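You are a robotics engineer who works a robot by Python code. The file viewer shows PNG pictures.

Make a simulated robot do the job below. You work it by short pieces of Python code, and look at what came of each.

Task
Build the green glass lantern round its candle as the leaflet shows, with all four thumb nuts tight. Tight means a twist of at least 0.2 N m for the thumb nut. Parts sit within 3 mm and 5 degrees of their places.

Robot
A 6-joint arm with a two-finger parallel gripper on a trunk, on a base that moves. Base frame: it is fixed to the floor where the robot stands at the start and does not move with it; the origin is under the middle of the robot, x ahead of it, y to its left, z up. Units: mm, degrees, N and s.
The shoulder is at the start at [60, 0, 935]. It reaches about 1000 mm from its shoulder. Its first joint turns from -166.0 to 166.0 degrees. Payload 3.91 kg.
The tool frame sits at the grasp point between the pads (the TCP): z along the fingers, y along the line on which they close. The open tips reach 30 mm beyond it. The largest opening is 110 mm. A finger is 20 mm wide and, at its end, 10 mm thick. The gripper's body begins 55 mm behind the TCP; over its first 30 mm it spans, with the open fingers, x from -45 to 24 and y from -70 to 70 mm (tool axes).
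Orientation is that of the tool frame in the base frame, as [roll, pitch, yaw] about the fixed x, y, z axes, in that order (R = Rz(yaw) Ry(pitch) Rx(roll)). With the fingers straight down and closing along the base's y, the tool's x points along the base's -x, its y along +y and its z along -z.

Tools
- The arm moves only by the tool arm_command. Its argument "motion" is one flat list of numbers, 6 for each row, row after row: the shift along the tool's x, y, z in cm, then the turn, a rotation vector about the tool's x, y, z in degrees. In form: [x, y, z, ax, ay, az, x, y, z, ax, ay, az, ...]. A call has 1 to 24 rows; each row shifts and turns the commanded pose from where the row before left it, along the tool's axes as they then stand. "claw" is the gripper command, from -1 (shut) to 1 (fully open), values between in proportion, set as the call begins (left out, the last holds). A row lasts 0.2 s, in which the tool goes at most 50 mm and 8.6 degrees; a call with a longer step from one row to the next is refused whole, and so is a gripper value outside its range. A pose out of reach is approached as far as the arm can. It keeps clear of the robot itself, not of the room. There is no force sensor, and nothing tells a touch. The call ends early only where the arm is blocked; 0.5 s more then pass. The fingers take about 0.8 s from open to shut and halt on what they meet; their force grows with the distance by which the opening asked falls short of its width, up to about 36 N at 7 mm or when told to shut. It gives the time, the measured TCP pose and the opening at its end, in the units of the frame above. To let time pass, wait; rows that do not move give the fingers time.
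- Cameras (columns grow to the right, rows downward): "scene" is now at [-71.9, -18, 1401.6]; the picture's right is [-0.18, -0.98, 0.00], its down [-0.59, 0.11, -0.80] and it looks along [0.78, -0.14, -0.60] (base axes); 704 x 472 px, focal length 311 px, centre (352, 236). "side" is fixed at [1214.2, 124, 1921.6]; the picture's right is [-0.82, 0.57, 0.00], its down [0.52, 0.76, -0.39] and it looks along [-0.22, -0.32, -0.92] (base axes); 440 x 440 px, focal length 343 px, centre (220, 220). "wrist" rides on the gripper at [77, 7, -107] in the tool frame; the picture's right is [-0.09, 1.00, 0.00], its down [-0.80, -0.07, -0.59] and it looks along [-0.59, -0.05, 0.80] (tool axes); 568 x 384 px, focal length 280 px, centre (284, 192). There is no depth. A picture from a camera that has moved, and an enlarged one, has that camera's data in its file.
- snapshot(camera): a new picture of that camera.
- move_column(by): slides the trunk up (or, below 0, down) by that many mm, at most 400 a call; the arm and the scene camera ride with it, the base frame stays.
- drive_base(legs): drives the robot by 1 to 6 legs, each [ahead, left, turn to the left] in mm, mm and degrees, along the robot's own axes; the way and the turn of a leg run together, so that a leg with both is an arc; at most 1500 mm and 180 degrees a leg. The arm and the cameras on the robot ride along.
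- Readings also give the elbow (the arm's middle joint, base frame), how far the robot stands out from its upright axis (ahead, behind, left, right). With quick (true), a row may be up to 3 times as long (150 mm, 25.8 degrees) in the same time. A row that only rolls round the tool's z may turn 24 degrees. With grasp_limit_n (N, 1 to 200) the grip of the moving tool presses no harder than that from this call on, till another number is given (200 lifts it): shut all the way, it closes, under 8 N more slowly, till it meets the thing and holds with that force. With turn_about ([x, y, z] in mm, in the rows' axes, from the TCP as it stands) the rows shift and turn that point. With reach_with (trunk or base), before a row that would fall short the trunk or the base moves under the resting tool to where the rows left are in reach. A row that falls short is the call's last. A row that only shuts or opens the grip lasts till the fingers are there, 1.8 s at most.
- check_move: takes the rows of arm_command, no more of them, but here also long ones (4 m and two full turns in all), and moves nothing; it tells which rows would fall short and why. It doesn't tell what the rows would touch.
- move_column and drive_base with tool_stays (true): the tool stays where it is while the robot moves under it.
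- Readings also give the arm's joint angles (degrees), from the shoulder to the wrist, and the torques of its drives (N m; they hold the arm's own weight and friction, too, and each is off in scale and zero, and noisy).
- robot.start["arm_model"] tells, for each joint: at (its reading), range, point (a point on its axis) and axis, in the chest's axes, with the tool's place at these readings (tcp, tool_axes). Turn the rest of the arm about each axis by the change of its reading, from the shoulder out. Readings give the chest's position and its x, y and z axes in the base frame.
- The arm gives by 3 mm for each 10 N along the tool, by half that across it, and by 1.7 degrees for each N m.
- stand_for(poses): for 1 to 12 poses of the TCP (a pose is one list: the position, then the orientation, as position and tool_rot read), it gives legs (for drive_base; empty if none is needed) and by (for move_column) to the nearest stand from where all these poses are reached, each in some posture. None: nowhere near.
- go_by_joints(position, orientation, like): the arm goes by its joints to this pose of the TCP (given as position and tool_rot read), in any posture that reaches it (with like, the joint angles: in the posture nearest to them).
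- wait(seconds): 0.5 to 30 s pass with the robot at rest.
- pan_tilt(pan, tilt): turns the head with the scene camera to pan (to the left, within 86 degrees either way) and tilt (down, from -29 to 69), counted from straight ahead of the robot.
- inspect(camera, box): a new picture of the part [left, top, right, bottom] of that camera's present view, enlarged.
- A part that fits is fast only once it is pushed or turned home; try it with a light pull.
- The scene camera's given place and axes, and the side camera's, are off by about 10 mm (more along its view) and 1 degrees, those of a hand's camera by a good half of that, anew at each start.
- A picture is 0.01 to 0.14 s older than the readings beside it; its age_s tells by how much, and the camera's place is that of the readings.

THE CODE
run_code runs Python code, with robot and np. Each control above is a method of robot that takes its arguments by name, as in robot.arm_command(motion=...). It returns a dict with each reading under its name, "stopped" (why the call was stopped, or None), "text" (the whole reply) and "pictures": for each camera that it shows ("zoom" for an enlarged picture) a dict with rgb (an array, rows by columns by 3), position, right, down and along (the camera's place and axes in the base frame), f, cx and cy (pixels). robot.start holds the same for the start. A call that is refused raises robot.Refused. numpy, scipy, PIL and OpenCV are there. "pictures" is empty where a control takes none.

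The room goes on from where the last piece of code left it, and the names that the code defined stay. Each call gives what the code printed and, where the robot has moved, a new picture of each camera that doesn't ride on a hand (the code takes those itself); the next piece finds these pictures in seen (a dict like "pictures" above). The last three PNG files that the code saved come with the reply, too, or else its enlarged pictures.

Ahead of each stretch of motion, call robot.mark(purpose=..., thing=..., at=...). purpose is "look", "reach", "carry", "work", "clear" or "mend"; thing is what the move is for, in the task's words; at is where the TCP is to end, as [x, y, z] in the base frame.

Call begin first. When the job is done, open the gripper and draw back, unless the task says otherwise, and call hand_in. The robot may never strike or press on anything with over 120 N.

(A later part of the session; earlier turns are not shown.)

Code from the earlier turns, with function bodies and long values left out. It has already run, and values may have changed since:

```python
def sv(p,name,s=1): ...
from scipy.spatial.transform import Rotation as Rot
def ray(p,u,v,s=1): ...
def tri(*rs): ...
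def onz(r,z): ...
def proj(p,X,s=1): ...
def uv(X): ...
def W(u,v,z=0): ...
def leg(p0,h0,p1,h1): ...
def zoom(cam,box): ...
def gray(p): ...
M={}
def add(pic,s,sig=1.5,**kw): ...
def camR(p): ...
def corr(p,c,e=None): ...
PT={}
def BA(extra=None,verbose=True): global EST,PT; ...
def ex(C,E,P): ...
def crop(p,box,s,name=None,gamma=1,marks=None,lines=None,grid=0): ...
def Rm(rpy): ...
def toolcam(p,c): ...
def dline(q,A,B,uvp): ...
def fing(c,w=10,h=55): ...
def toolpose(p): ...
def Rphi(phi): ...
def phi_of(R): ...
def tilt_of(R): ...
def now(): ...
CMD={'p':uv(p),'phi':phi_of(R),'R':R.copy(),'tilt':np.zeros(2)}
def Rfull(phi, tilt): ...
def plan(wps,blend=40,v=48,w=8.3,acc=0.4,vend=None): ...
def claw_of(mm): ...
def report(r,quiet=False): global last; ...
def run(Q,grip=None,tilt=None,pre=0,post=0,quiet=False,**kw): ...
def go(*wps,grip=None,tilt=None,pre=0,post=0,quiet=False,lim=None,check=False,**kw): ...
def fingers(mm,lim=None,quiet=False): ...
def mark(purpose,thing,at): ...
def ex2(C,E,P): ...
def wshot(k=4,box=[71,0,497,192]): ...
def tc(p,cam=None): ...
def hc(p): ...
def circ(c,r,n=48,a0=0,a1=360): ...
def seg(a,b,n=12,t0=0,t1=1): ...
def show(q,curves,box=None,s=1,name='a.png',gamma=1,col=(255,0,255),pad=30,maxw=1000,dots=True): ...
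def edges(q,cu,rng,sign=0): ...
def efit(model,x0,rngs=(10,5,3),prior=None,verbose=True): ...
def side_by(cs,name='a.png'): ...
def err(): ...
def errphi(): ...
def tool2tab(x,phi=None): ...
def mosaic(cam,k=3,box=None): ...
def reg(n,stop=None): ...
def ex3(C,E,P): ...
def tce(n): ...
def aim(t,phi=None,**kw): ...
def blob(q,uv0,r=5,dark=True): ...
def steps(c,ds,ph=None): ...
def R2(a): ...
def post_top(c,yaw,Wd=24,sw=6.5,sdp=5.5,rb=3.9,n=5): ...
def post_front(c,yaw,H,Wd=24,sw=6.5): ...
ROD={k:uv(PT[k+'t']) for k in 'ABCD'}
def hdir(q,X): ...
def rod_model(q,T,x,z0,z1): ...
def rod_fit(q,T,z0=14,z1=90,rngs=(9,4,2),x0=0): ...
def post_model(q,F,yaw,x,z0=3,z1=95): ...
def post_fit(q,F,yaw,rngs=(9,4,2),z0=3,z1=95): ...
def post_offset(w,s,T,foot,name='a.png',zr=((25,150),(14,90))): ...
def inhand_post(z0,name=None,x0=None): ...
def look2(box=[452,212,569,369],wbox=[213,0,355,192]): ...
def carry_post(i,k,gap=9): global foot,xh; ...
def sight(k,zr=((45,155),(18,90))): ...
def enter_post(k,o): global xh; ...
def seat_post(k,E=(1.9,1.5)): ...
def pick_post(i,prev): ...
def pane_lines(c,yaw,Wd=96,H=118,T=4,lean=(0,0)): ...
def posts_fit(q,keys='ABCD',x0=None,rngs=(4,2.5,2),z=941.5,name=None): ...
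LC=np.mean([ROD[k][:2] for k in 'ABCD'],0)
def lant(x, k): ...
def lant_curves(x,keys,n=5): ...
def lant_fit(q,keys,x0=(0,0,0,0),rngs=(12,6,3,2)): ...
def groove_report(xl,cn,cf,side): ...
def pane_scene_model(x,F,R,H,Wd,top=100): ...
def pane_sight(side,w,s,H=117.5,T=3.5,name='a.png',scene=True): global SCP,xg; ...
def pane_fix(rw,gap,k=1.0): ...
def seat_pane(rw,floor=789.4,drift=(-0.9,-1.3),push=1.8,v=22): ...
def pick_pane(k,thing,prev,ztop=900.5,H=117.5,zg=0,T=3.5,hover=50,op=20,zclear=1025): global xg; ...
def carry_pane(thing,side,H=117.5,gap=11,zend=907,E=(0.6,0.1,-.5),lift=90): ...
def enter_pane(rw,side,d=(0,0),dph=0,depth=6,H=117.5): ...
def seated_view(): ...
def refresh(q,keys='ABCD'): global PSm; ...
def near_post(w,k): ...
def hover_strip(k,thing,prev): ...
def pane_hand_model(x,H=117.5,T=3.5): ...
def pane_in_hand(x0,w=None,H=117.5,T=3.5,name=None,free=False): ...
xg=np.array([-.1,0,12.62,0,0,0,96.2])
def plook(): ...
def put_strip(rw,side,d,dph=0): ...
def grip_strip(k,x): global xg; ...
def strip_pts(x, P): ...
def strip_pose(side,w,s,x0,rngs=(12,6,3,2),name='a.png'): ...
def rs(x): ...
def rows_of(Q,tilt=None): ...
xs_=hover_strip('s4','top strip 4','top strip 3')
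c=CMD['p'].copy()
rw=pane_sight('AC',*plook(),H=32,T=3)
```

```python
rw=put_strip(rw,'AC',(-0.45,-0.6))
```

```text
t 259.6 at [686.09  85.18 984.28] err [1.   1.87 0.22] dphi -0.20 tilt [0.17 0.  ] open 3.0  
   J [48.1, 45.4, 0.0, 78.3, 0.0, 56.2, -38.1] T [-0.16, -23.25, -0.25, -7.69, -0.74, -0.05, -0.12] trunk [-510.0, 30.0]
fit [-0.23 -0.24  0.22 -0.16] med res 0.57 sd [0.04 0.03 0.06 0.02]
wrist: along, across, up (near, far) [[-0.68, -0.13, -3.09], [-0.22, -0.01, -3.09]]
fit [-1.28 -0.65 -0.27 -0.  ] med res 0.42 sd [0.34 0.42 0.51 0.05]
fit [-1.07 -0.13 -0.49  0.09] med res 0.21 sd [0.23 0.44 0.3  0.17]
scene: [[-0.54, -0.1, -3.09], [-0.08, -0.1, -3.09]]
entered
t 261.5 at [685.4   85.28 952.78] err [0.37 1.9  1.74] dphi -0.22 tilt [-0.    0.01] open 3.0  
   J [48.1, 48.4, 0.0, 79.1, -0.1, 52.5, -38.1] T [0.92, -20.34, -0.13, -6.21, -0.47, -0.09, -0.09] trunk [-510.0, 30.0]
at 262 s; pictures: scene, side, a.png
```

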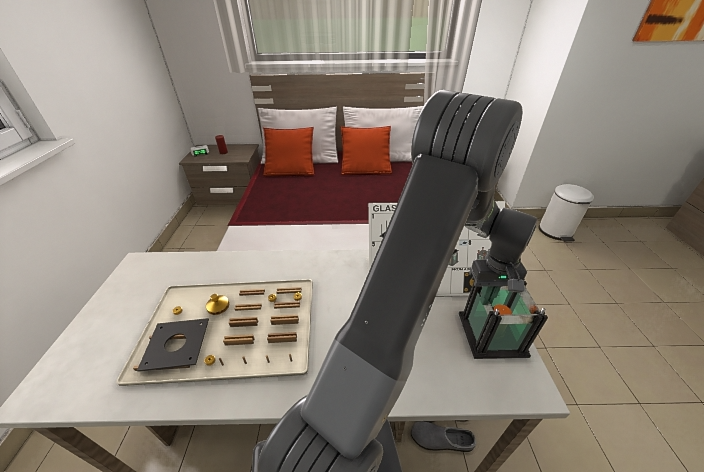

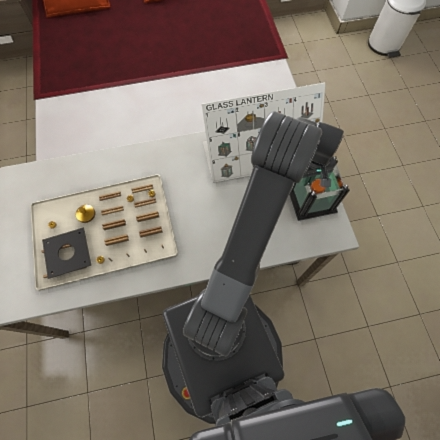

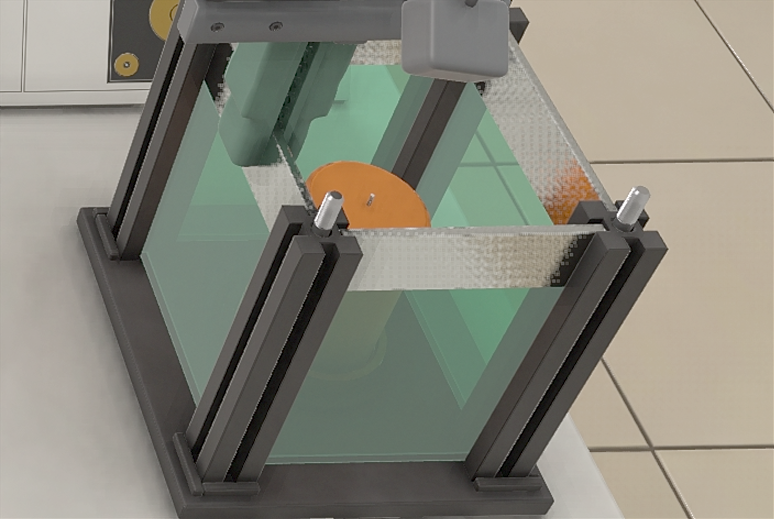

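```python
M['sc40']=mosaic('scene',6,[120,303,237,381]); s=tc(M['sc40'])
Lc=np.mean([uv(PT['L'+k]) for k in 'abcd'],0); print(Lc)
def lid_curves(c,yaw,Wd=143,rh=29,rs=4,sp=110):
    R=R2(yaw); h=Wd/2; cs=[circ(c,rh,40)]
    for k in range(4):
        Rk=R2(yaw+90*k); cs.append(seg((-h,h,0),(h,h,0),14,.04,.96)@Rk.T+c); cs.append(circ(c+Rk@[sp/2,sp/2,0],rs,14))
    return cs
xl_=efit(lambda x:[(s,c) for c in lid_curves(np.r_[x[:2],Lc[2]],*x[2:])],[Lc[0]-.5,Lc[1],6.6,143,29,4,110],rngs=(5,3,2))
c=show(s,lid_curves(np.r_[xl_[:2],Lc[2]],*xl_[2:]),[50,60,600,460],2.2,gamma=.7); ZL=c
```

```text
[1517.71  111.14  802.32]
fit [1516.99  111.38    6.43  143.57   27.93    3.89  110.04] med res 0.18 sd [0.08 0.08 0.07 0.16 0.13 0.09 0.18]
at 262 s; pictures: a.png
```

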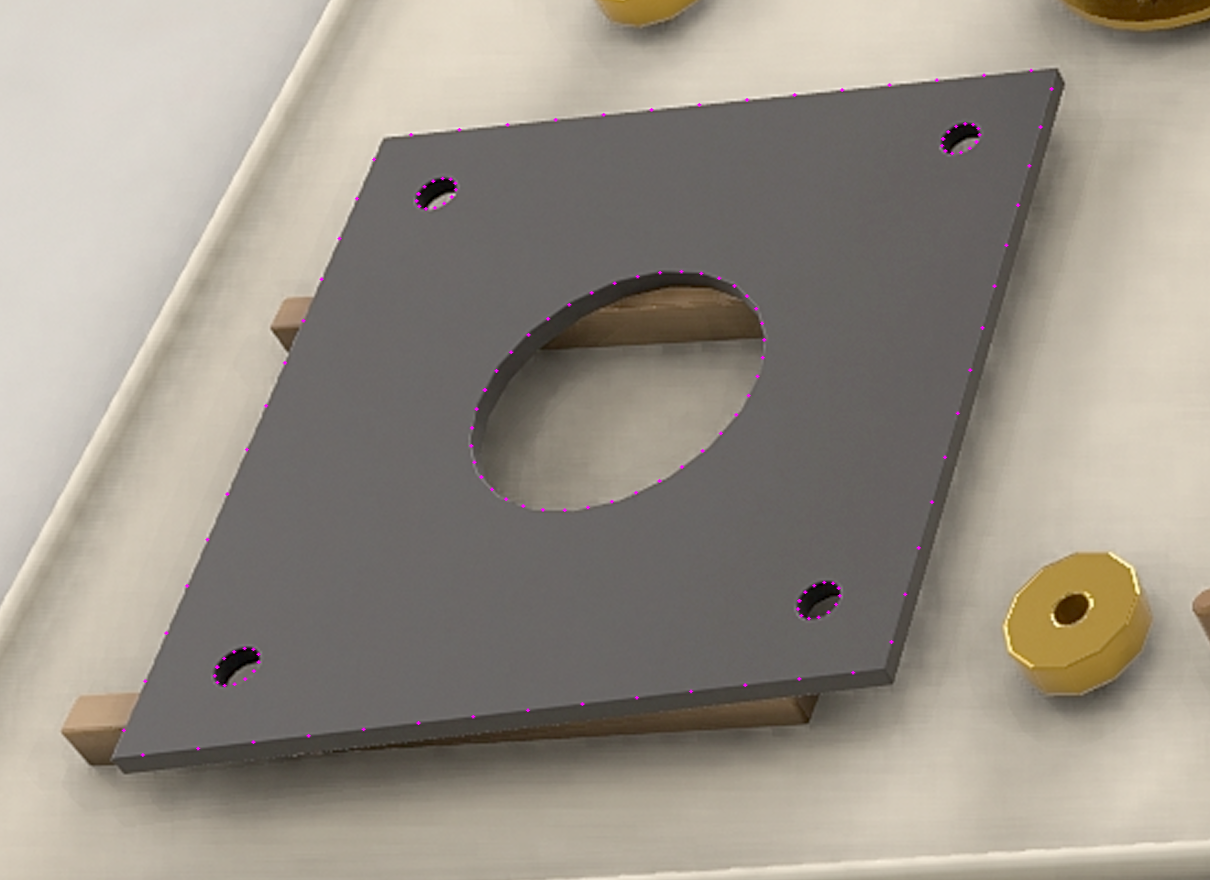

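```python
print(onz(ray(ZL,271,327),798),onz(ray(ZL,765,338),783),onz(ray(ZL,75,697),798))
mark('clear','top strip 4',(*CMD['p'][:2],1010))
fingers(20,quiet=True)
c=CMD['p'].copy(); gp=np.r_[1517.5,111.3,0]+R2(6.43)@[-49,0,0]
mark('reach','lid',(gp[0],gp[1],821))
t=np.r_[gp[:2]-[0.8,0.3],885]
# the fingers open wider only once they are above the strip
go((c[0],c[1],1020),(800,c[1]+3,1020),(t[0]-20,t[1],945,96.5),(*t,96.5),blend=[30,60,45],v=49.5,tilt=(0,0))
M['w41']=wshot(box=[71,0,568,288]); q=tc(M['w41'])
xl_=efit(lambda x:[(q,c) for c in lid_curves(np.r_[x[:3]],x[3],143.6,27.95,3.9,110)],[1517.5,111.3,802.5,6.43],rngs=(14,6,3))
show(q,lid_curves(xl_[:3],xl_[3],143.6,27.95,3.9,110),[400,0,2000,900],.8,gamma=.7);
```

```text
[1600.58   92.68  798.  ] [1503.18   87.08  783.  ] [1597.42  175.57  798.  ]
t 267.8 at [1472.17  104.98  885.43] err [ 4.16 -0.53  0.43] dphi -0.05 tilt [0.02 0.42] open 20.0  
   J [-43.7, 54.6, 0.0, 80.7, 0.4, 44.8, 47.1] T [0.44, -23.96, 0.23, -6.3, -0.53, 0.05, -0.14] trunk [-510.0, 30.0]
fit [1519.25  111.99  801.69    6.32] med res 0.44 sd [0.04 0.06 0.09 0.04]
at 268 s; pictures: scene, side, a.png
```

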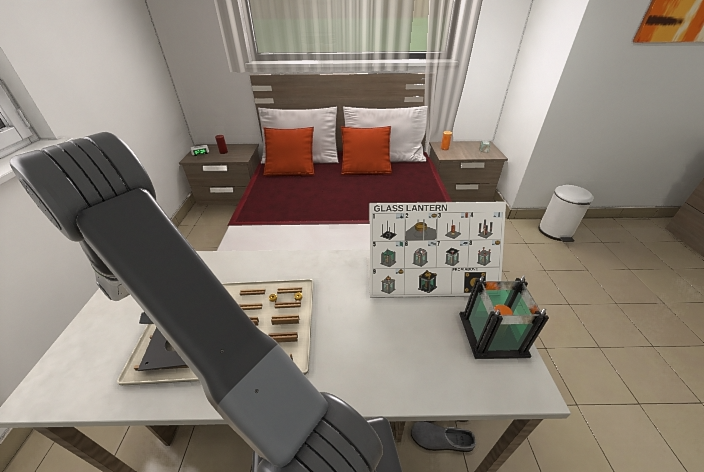

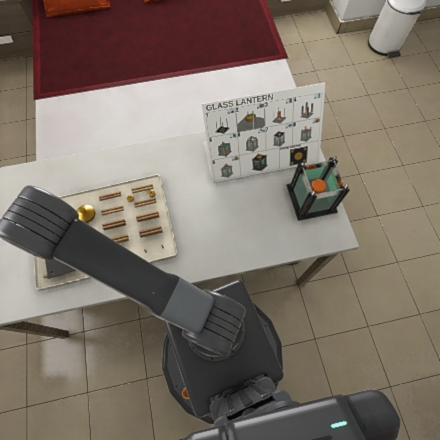

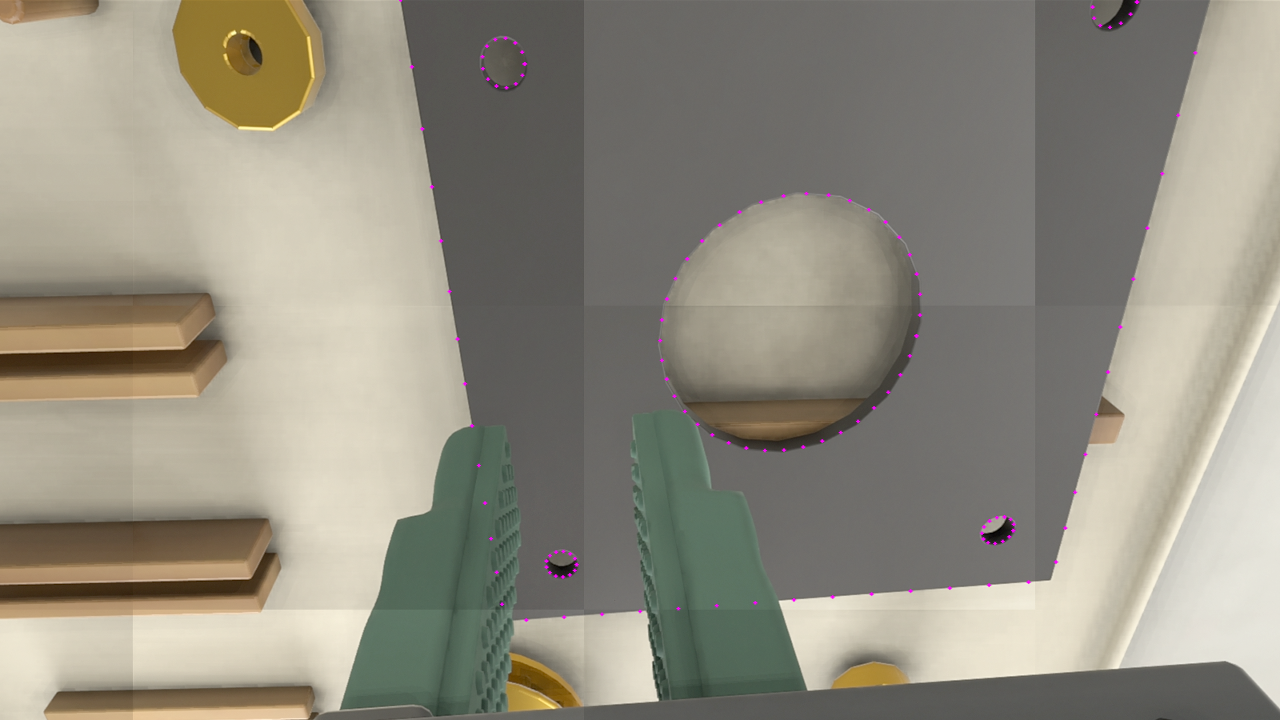

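```python
t=np.array([1467.8,105.8,821.3])
go((t[0],t[1],860,96.4),(*t,96.4),v=10,grip=60)
def lid_in_hand(x0,name='a.png',rngs=(14,6,3)):
    w=wshot(box=[142,0,568,288]); h=hc(w)
    def mdl(x):
        R=Rot.from_rotvec(np.radians([x[4],x[5],0])).as_matrix()
        cs=lid_curves(np.zeros(3),x[3],143.6,27.95,3.9,110)
        cs=[circ([0,0,0],27.95,30,-20,170)]+cs[1:]
        return [c@R.T+x[:3] for c in cs]
    x=efit(lambda x:[(h,c) for c in mdl(x)],x0,rngs=rngs)
    if name: show(h,mdl(x),[200,0,1700,1000],.7,gamma=.7,name=name)
    return x,w
xd_,w=lid_in_hand([0,49,19,0,0,0])
```

```text
t 269.8 at [1469.25  106.13  820.33] err [ 1.45  0.33 -0.97] dphi -0.00 tilt [ 0.02 -0.02] open 59.9  
   J [-43.9, 61.7, 0.0, 80.7, -0.2, 37.5, 47.7] T [0.52, -25.68, -0.44, -5.33, -0.53, -0.05, -0.1] trunk [-510.0, 30.0]
fit [-0.35 49.32 17.92  0.09  0.02 -0.02] med res 0.23 sd [0.05 0.05 0.09 0.05 0.11 0.09]
at 270 s; pictures: scene, side, a.png
```

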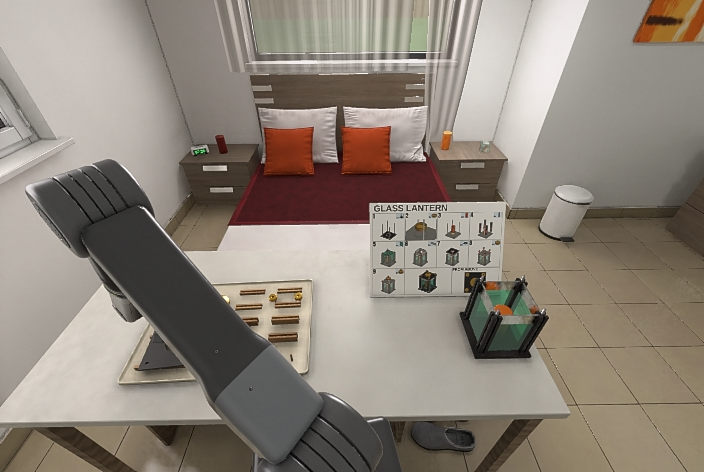

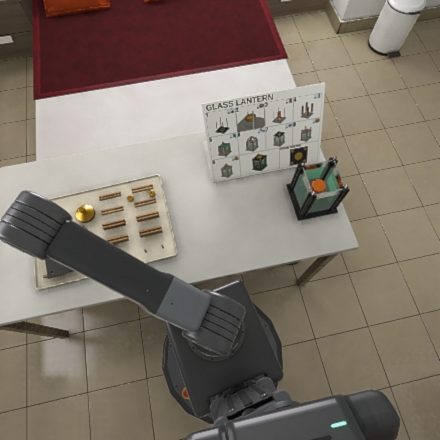

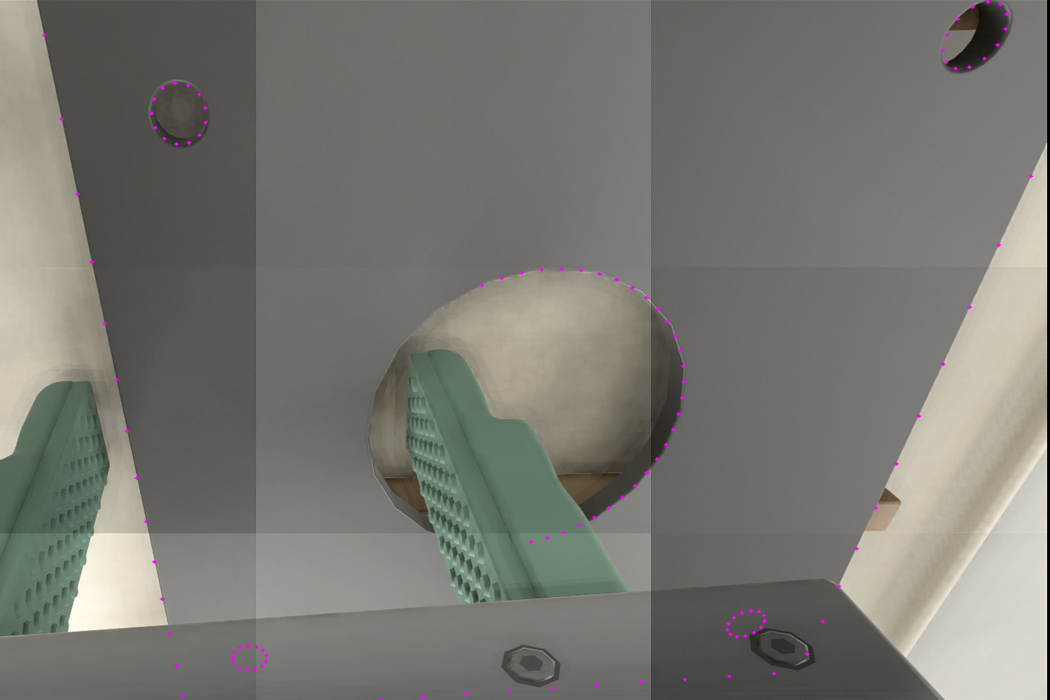

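```python
fingers(0,lim=200)
def lid_in_hand(x0,name='a.png',rngs=(14,6,3)):
    w=wshot(box=[142,0,568,288]); h=hc(w)
    def mdl(x):
        R=Rot.from_rotvec(np.radians([x[4],x[5],0])).as_matrix()@R2(x[3]); a=71.8
        cs=[circ([0,0,0],27.95,30,-40,150),seg((62,-a,0),(15,-a,0),12),seg((40,a,0),(-45,a,0),14),circ([55,55,0],4.15,16),circ([55,-55,0],4.15,16)]
        return [c@R.T+x[:3] for c in cs]
    x=efit(lambda x:[(h,c) for c in mdl(x)],x0,rngs=rngs)
    if name: show(h,mdl(x),[200,0,1700,1000],.6,gamma=.7,name=name)
    return x,w
xd0,w=lid_in_hand(xd_,None)
mark('carry','lid',(582.5,84.8,964))
go(CMD['p']+[0,0,25],v=15)
xd_,w=lid_in_hand(xd0)
```

```text
t 271.1 at [1469.22  105.13  821.4 ] err [ 1.42 -0.67  0.1 ] dphi -0.40 tilt [-0.24 -0.07] open 43.5  
   J [-43.9, 61.7, 0.0, 80.6, -0.2, 37.7, 48.2] T [-0.14, -26.18, -0.16, -5.47, -0.53, -0.25, -0.11] trunk [-510.0, 30.0]
fit [-0.16 49.89 18.    0.19 -0.2  -0.05] med res 0.35 sd [0.03 0.04 0.09 0.03 0.09 0.07]
t 272.4 at [1468.32  105.72  846.4 ] err [ 0.52 -0.08  0.1 ] dphi -0.52 tilt [-0.28 -0.07] open 43.5  
   J [-43.8, 58.8, 0.0, 81.3, -0.2, 40.0, 48.2] T [0.07, -27.54, -0.21, -6.16, -0.66, -0.15, -0.1] trunk [-510.0, 30.0]
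fit [-0.19 49.91 18.06  0.14 -0.26 -0.03] med res 0.33 sd [0.03 0.05 0.09 0.04 0.09 0.08]
at 272 s; pictures: scene, side, a.png
```

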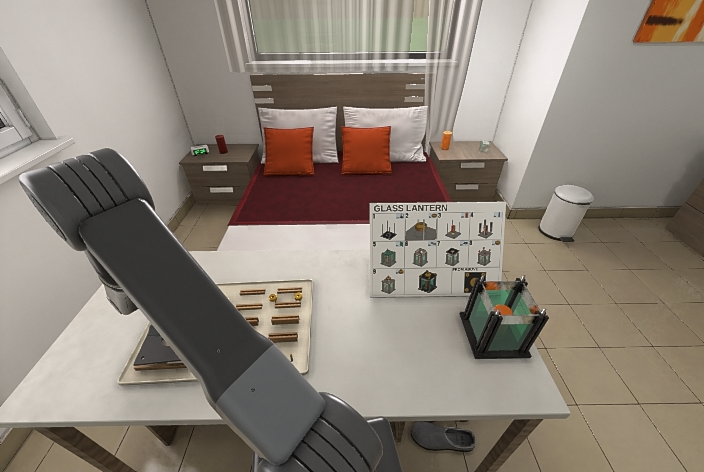

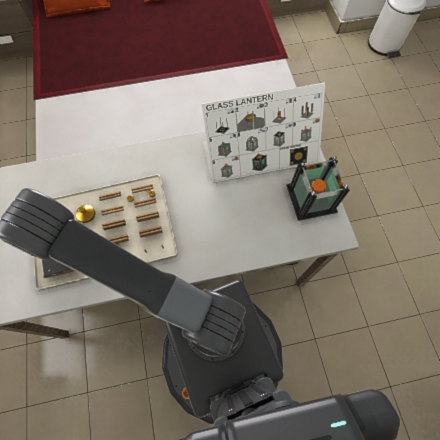

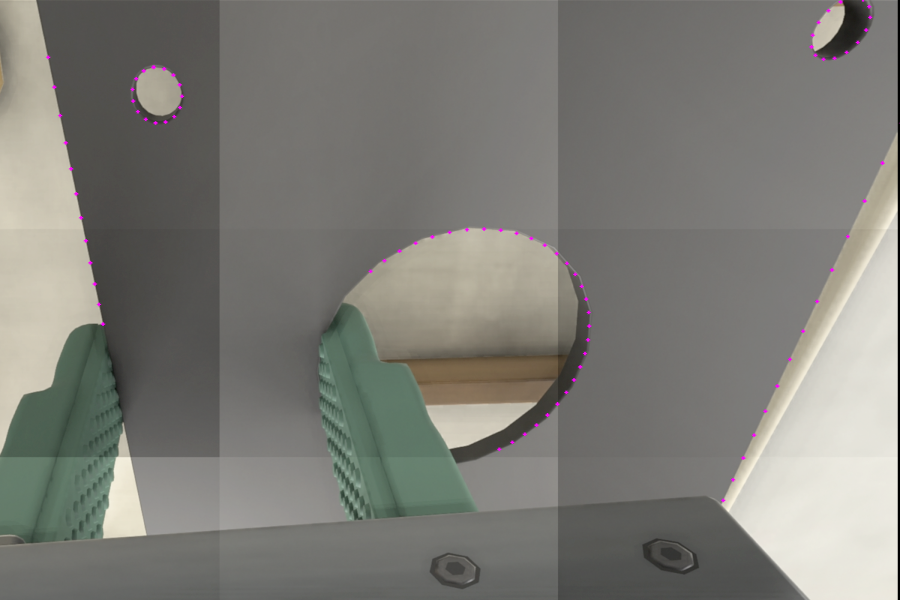

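```python
c=CMD['p'].copy(); t=np.r_[LC,960.5+8+23.1]-tool2tab([xd_[0],xd_[1],0],90.3)-[1.6,2.0,0]
Q=plan([(c[0],c[1],940),(820,t[1]+4,1030),(t[0],t[1],1030,90.3),(t[0],t[1],t[2]+16,90.3)],blend=[80,80,16],v=46)
Q=np.r_[Q,steps(t,[(0,0,8),(0,0,3),(0,0,0)],90.3)]; print(len(Q))
if len(Q)>24:
    Q=plan([(c[0],c[1],920),(820,t[1]+4,1030),(t[0],t[1],1030,90.3),(t[0],t[1],t[2]+12,90.3)],blend=[70,80,16],v=49.5,acc=.5); Q=np.r_[Q,steps(t,[(0,0,4),(0,0,0)],90.3)]; print(len(Q))
run(Q,tilt=(0.1,0))
xd_,w=lid_in_hand(xd_,None); s=mosaic('scene',6,[460,255,577,333]); M['lw'],M['ls']=w,s
a=crop(w,[200,0,1700,900],.55,None,.7); b=crop(s,[0,0,704,472],1.2,None,.7); a['ov']=a['rgb']; b['ov']=b['rgb']; side_by([a,b])
```

```text
26
23
t 278.0 at [581.6   84.94 991.45] err [ 1.59  2.18 -0.15] dphi 0.07 tilt [0.11 0.03] open 43.5  
   J [55.7, 53.1, 0.0, 61.4, 0.0, 65.4, -45.9] T [0.33, -28.16, -0.24, -9.67, -0.91, 0.17, -0.14] trunk [-510.0, 30.0]
fit [ 0.04 50.   17.68  0.21  0.18 -0.15] med res 0.51 sd [0.04 0.05 0.1  0.05 0.1  0.09]
at 278 s; pictures: scene, side, a.png
```

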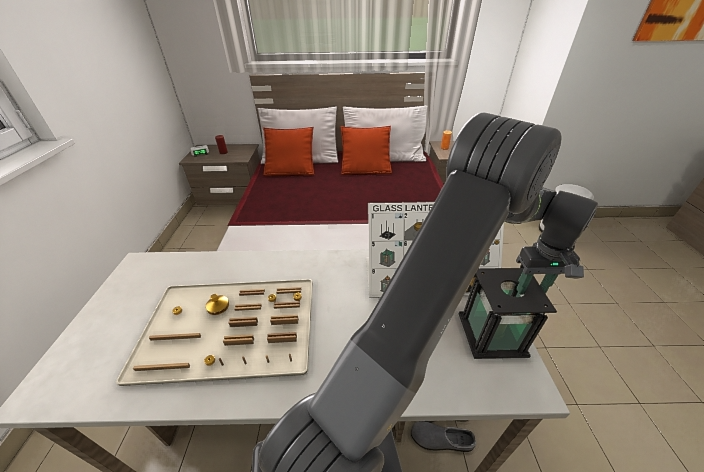

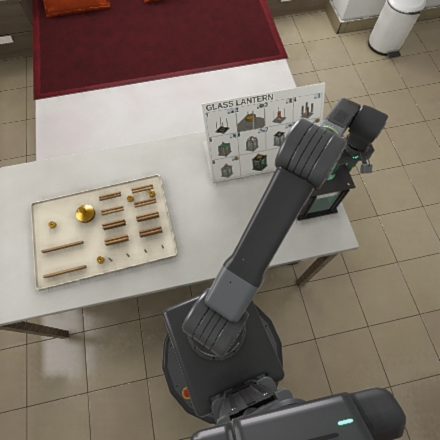

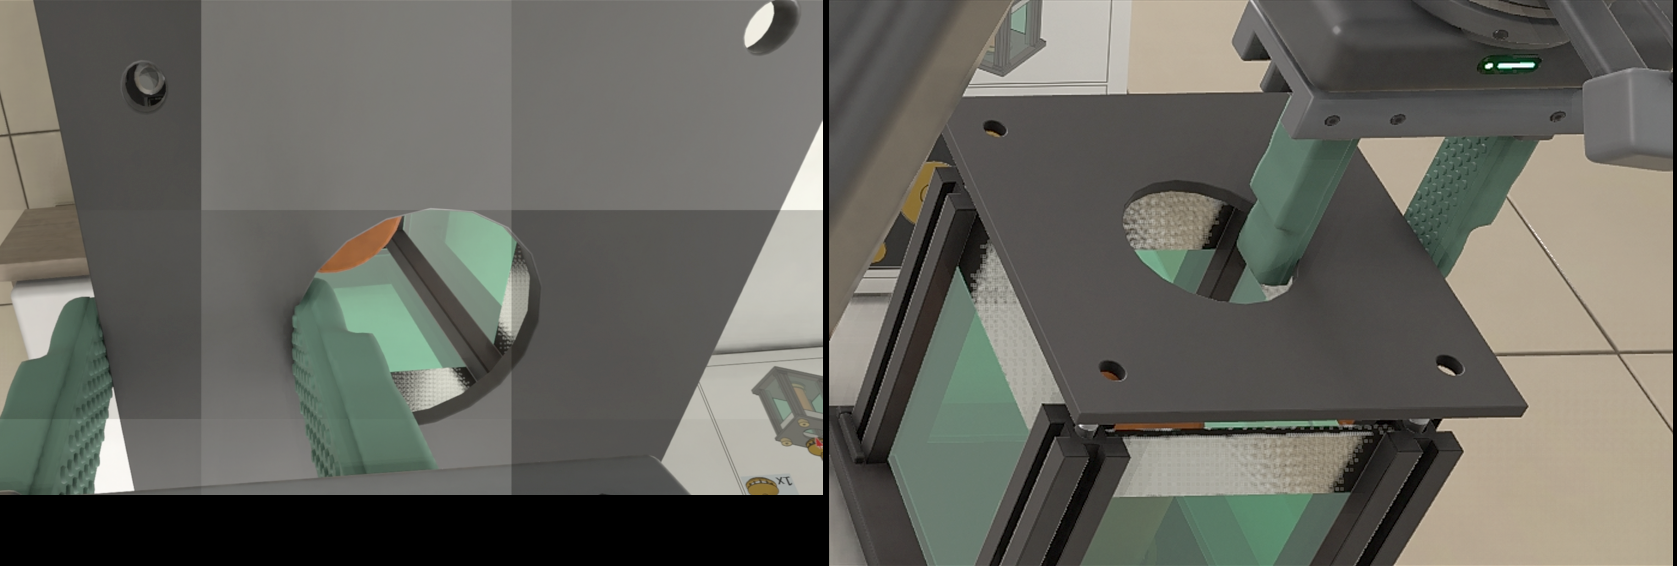

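```python
def lid_sight(w,s,x):
    t,R=toolpose(w); t=uv(t); h=hc(w); qs=tc(s); zt=t[2]-960.5
    hole=Rot.from_rotvec(np.radians([x[4],x[5],0])).as_matrix()@R2(x[3])@[55,-55,0]+x[:3]
    xr=efit(lambda y:[(h,circ([y[0],y[1],zt],2.0,20))],hole[:2],rngs=(9,4,2))
    print('D hole - rod (u,v)',tool2tab(np.r_[hole[:2]-xr,0],90)[:2])
    z=t[2]-x[2]
    def m(y):
        cs=lid_curves([y[0],y[1],z],y[2],143.6,27.95,4.05,110); return [cs[i] for i in (1,2,4,7,8)]+[cs[5][8:],cs[3][9:]]
    y=efit(lambda y:[(qs,c) for c in m(y)],[LC[0]-1,LC[1]-.3,.2],rngs=(6,3,2))
    print('scene: lid - lantern',y[:2]-(LC+[-1.05,-.35]),'yaw',y[2]-0.2,'gap',z-5-960.5)
    side_by([show(h,[circ([*xr,zt],2,20),circ(hole,4.15,24)],name=None,maxw=500,gamma=.7),show(qs,m(y),name=None,maxw=800,gamma=.7)])
lid_sight(w,s,xd_)
```

```text
fit [54.71 -4.86] med res 0.33 sd [0.05 0.06]
D hole - rod (u,v) [0.06 0.54]
fit [631.56  85.95   0.18] med res 0.41 sd [0.14 0.13 0.12]
scene: lid - lantern [1.09 1.46] yaw -0.0242357946212281 gap 8.27335725996636
at 278 s; pictures: a.png
```

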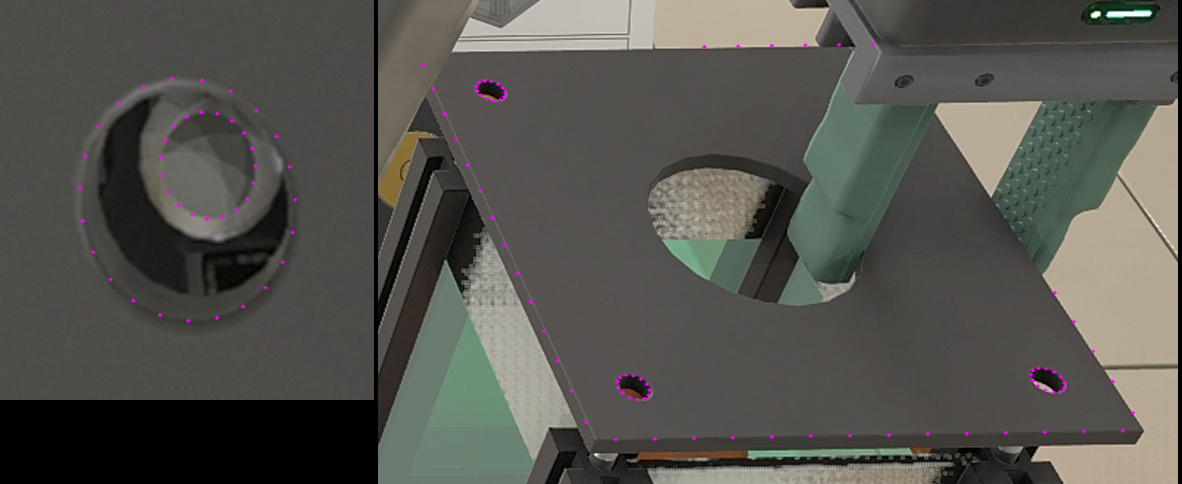

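```python
c=CMD['p'].copy()
run(steps(c,[(-.2,-.4,z) for z in (-3,-6,-8,-10.5,-13)]))
x2,w=lid_in_hand(xd_,None); s=mosaic('scene',6,[460,255,577,333]); crop(s,[0,0,704,472],1.1,'a.png',.7);
```

```text
t 279.2 at [580.76  84.32 977.37] err [ 0.94  1.96 -1.23] dphi -0.06 tilt [0.05 0.1 ] open 43.5  
   J [55.8, 54.3, 0.0, 61.5, 0.0, 64.2, -45.9] T [0.09, -29.22, -0.18, -9.04, -0.95, 0.03, -0.18] trunk [-510.0, 30.0]
fit [-0.07 50.08 17.75  0.14  0.17  0.03] med res 0.22 sd [0.04 0.04 0.09 0.04 0.09 0.07]
at 279 s; pictures: scene, side, a.png
```

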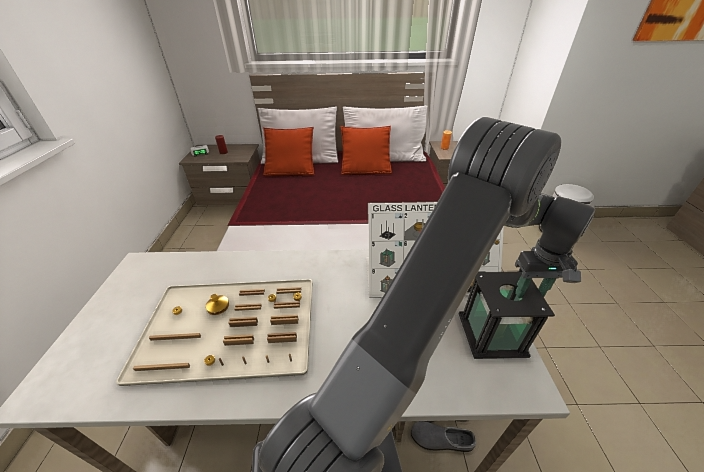

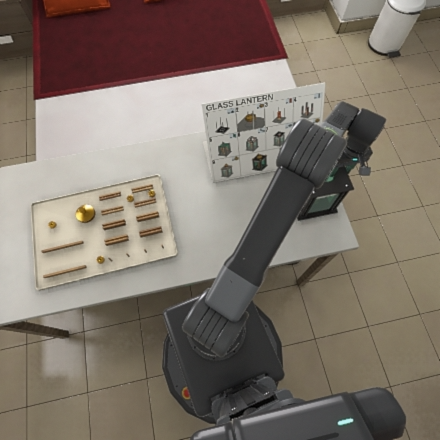

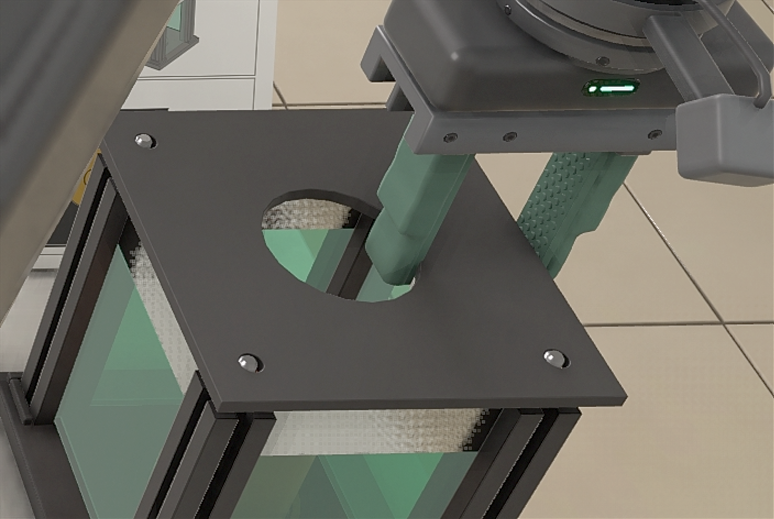

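```python
c=CMD['p'].copy()
run(steps(c,[(0,0,z) for z in (-4,-8,-11,-13,-14.3)]))
x2,w=lid_in_hand(xd_,None); s=mosaic('scene',6,[460,265,577,343]); crop(s,[0,0,704,472],1.1,'a.png',.7);
```

```text
t 280.4 at [581.47  84.41 968.61] err [1.65 2.04 4.31] dphi -0.06 tilt [0.13 0.43] open 43.8  
   J [55.6, 55.3, 0.0, 61.5, -0.4, 63.6, -45.6] T [-0.25, -23.04, -0.2, -7.41, 0.05, -0.15, -0.2] trunk [-510.0, 30.0]
fit [-0.15 50.04 17.95  0.21  0.41  1.42] med res 0.43 sd [0.05 0.05 0.1  0.05 0.11 0.08]
at 280 s; pictures: scene, side, a.png
```

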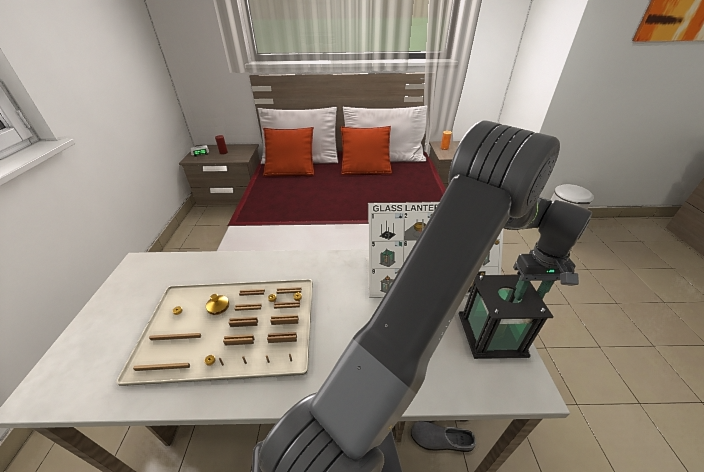

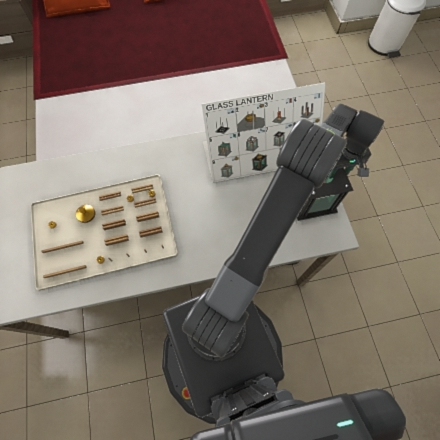

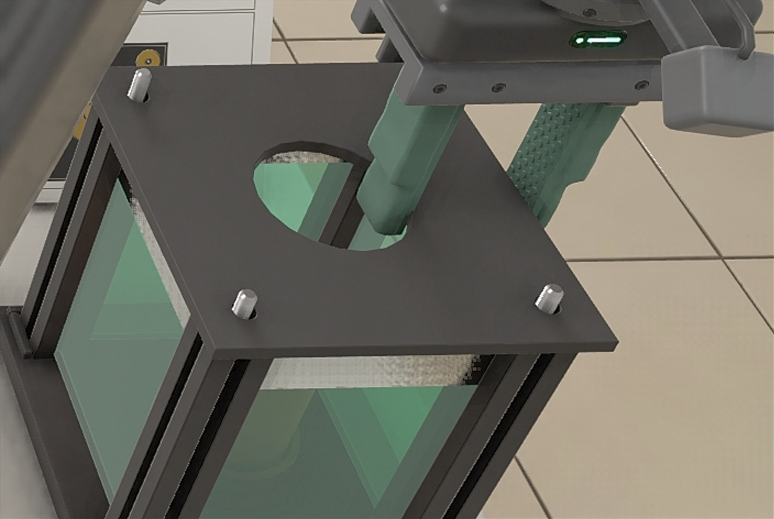

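```python
w6=mosaic('wrist',6,[210,5,300,68]); M['lw6']=w6
a=crop(w6,[120,40,480,380],1.8,None,.6); b=crop(s,[170,230,600,400],2.4,None,.55); a['ov']=a['rgb']; b['ov']=b['rgb']; side_by([a,b])
sd_=mosaic('side',6,[285,160,358,233]); sv(sd_,'b.png',1.5)
```

```text
at 280 s; pictures: a.png, b.png
```

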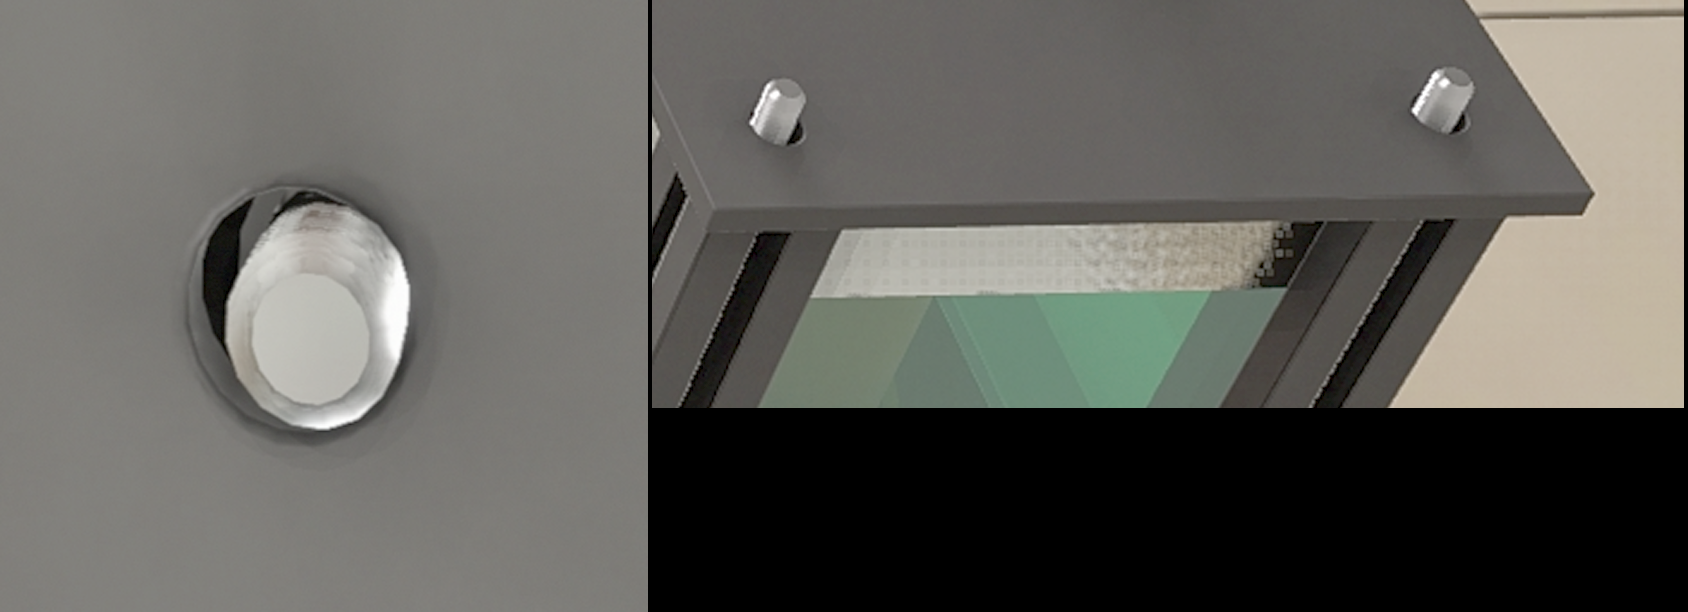

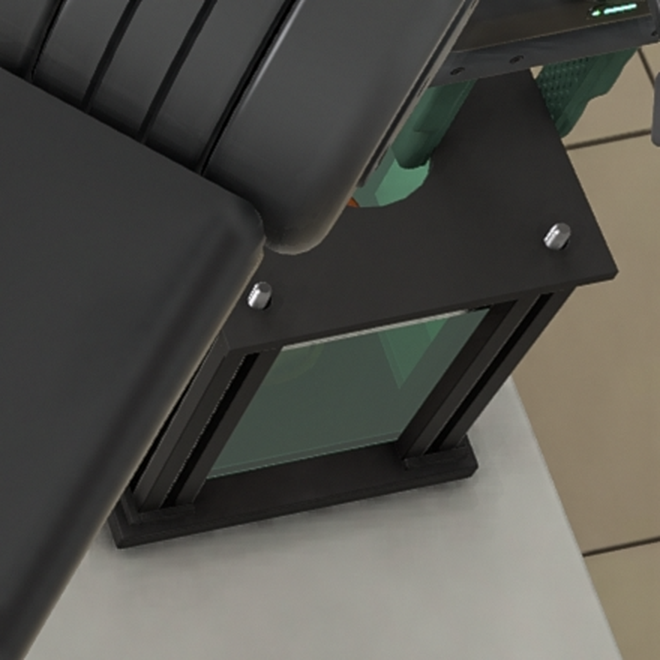

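```python
mark('mend','lid',(581.8,84.8,970))
c=CMD['p'].copy()
run(steps(c,[(0,0,3.5),(.2,.2,6),(.6,.6,6.5)]))
xd2,w=lid_in_hand(x2,None); s=mosaic('scene',6,[460,265,577,343]); lid_sight(w,s,xd2)
```

```text
t 281.2 at [580.9   85.82 970.24] err [ 0.48  2.85 -0.56] dphi -0.06 tilt [ 0.1  -0.04] open 43.3  
   J [55.7, 54.7, 0.0, 62.1, 0.0, 63.1, -45.9] T [0.04, -28.73, -0.02, -9.03, -0.95, 0.05, -0.12] trunk [-510.0, 30.0]
fit [-0.25 50.1  18.07  0.1   0.4   1.57] med res 0.50 sd [0.05 0.05 0.1  0.06 0.1  0.09]
fit [54.47 -4.88] med res 0.13 sd [0.04 0.04]
D hole - rod (u,v) [0.08 0.35]
fit [630.37  83.99   0.44] med res 0.64 sd [0.23 0.14 0.17]
scene: lid - lantern [-0.11 -0.51] yaw 0.23517255584061197 gap -13.326567047111894
at 281 s; pictures: scene, side, a.png
```

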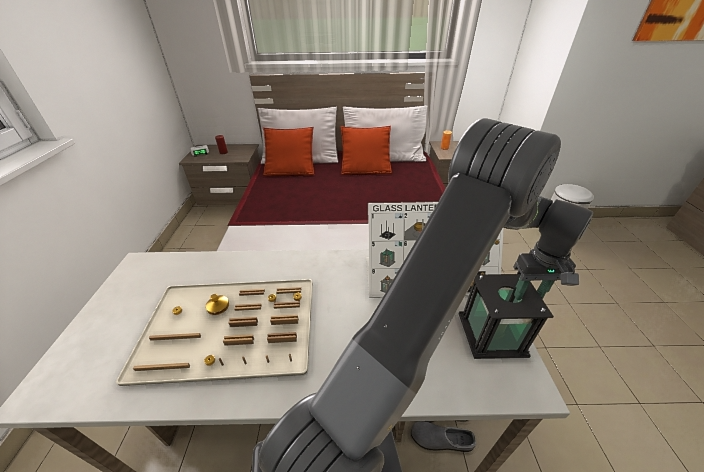

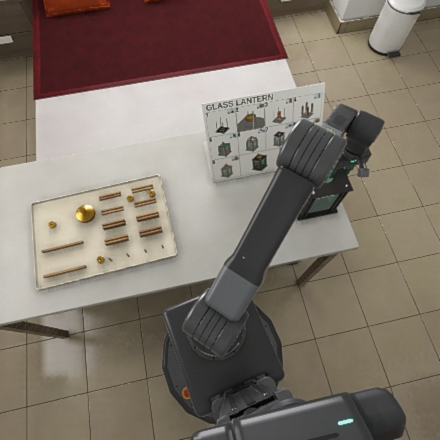

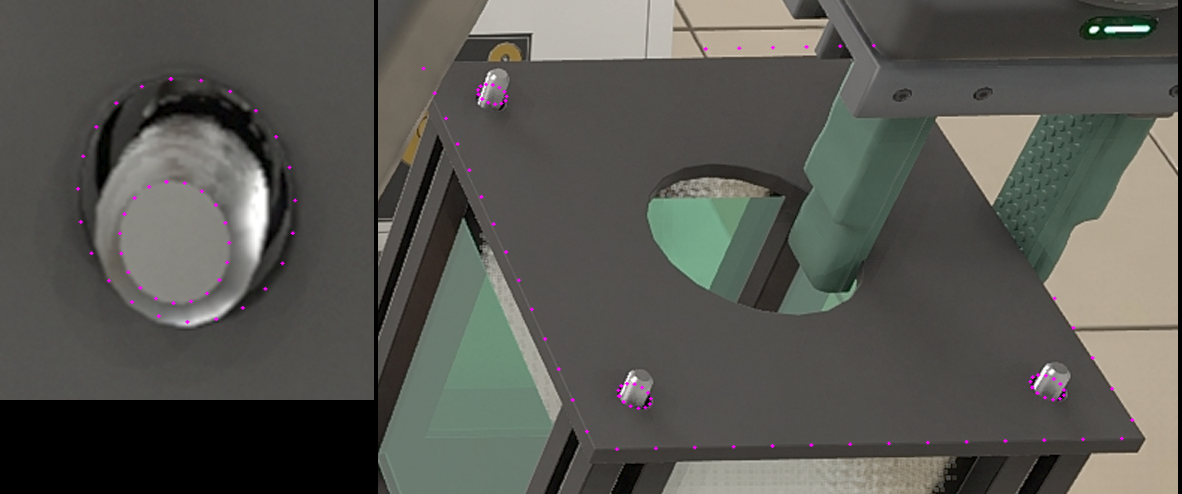

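```python
mark('carry','lid',(581.5,85.4,964.6))
c=CMD['p'].copy()
run(steps(c,[(.05,.15,-.3),(.1,.3,-1.2),(.1,.3,-3),(.1,.3,-5),(.1,.3,-6.6)]),tilt=[(.1,-.8),(.1,-1.45),(.1,-1.45),(.1,-1.45),(.1,-1.45)])
xd2,w=lid_in_hand(xd2,None); s=mosaic('scene',6,[460,265,577,343]); lid_sight(w,s,xd2)
```

```text
t 282.4 at [582.1   85.04 965.73] err [1.59 1.77 1.53] dphi 0.09 tilt [ 0.21 -1.43] open 43.3  
   J [56.1, 54.7, 0.0, 62.6, 1.2, 61.7, -46.8] T [0.37, -27.51, -0.1, -8.19, -0.71, 0.11, -0.16] trunk [-510.0, 30.0]
fit [-0.47 50.2  18.31 -0.14  0.29  1.84] med res 0.70 sd [0.06 0.06 0.15 0.05 0.14 0.11]
fit [54.24 -5.48] med res 0.27 sd [0.09 0.07]
D hole - rod (u,v) [0.55 0.12]
fit [630.45  84.25  -0.09] med res 0.53 sd [0.2  0.17 0.17]
scene: lid - lantern [-0.03 -0.24] yaw -0.2914317555070303 gap -18.07997317147135
at 282 s; pictures: scene, side, a.png
```

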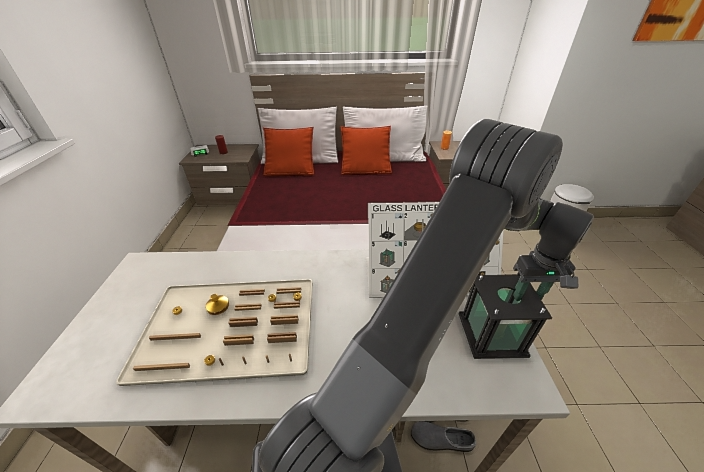

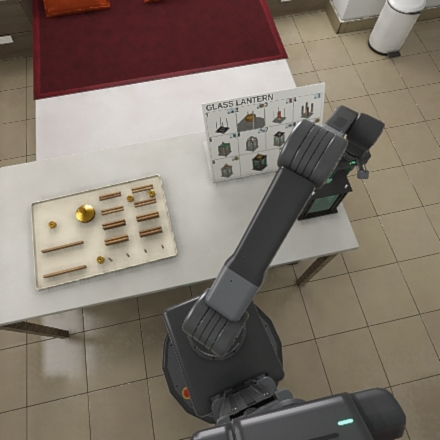

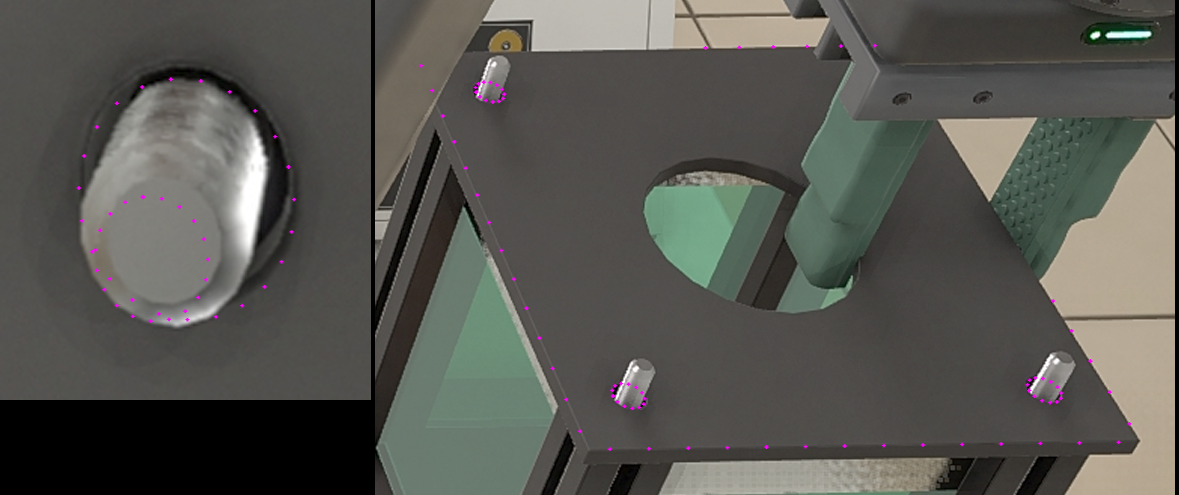

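```python
mark('clear','lid',(*CMD['p'][:2],1020))
fingers(52,quiet=True)
NUT={k:uv(PT[k]) for k in ['n1','n2','n3','n4']}; print(NUT)
c=CMD['p'].copy(); P=NUT['n1']
mark('reach','thumb nut 1',(P[0],P[1],818))
t=np.r_[P[:2]-[0.6,0],862]
go((c[0],c[1],1030),(800,c[1]-20,1025),(t[0]-15,t[1]+2,925,92.7),(*t,92.7),blend=[25,60,45],v=49.5,tilt=(0,0))
M['w50']=wshot(box=[142,0,497,192]); crop(M['w50'],[0,0,1700,760],.7,'b.png')
M['sc50']=mosaic('scene',6,[447,265,564,343]); qs=tc(M['sc50'])
def lidm(y): 
    cs=lid_curves(np.r_[y[:3]],y[3],143.6,27.95,4.05,110); return [cs[i] for i in (0,1,3,5,7)]
ys=efit(lambda y:[(qs,c) for c in lidm([y[0],y[1],946.5,y[2]])],[LC[0]-1,LC[1]-.3,.2],rngs=(6,3,2)); print(ys[:2]-(LC+[-1.05,-.35]))
print([rod_fit(qs,ROD[k],2,11,(3,2),-.5)[0][0].round(2) for k in 'ABCD'])
show(qs,lidm([*ys[:2],946.5,ys[2]]),[100,30,704,400],2,gamma=.6);
```

```text
{'n1': array([1203.03,  -52.66,  798.25]), 'n2': array([1282.97,  -49.23,  798.18]), 'n3': array([1564.39,   -5.05,  798.33]), 'n4': array([1407.91,  159.72,  798.22])}
t 287.8 at [1201.24  -49.66  860.9 ] err [-1.19  3.   -1.1 ] dphi -0.10 tilt [-0.27  0.09] open 51.6  
   J [-10.6, 57.2, 0.0, 81.4, -0.3, 41.5, 18.4] T [-0.3, -25.74, 0.01, -6.09, -0.56, 0.09, -0.15] trunk [-510.0, 30.0]
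fit [630.61  83.93   0.24] med res 0.30 sd [0.14 0.1  0.16]
[ 0.13 -0.57]
[np.float64(-0.38), np.float64(-0.37), np.float64(-0.54), np.float64(-0.47)]
at 288 s; pictures: scene, side, b.png, a.png
```

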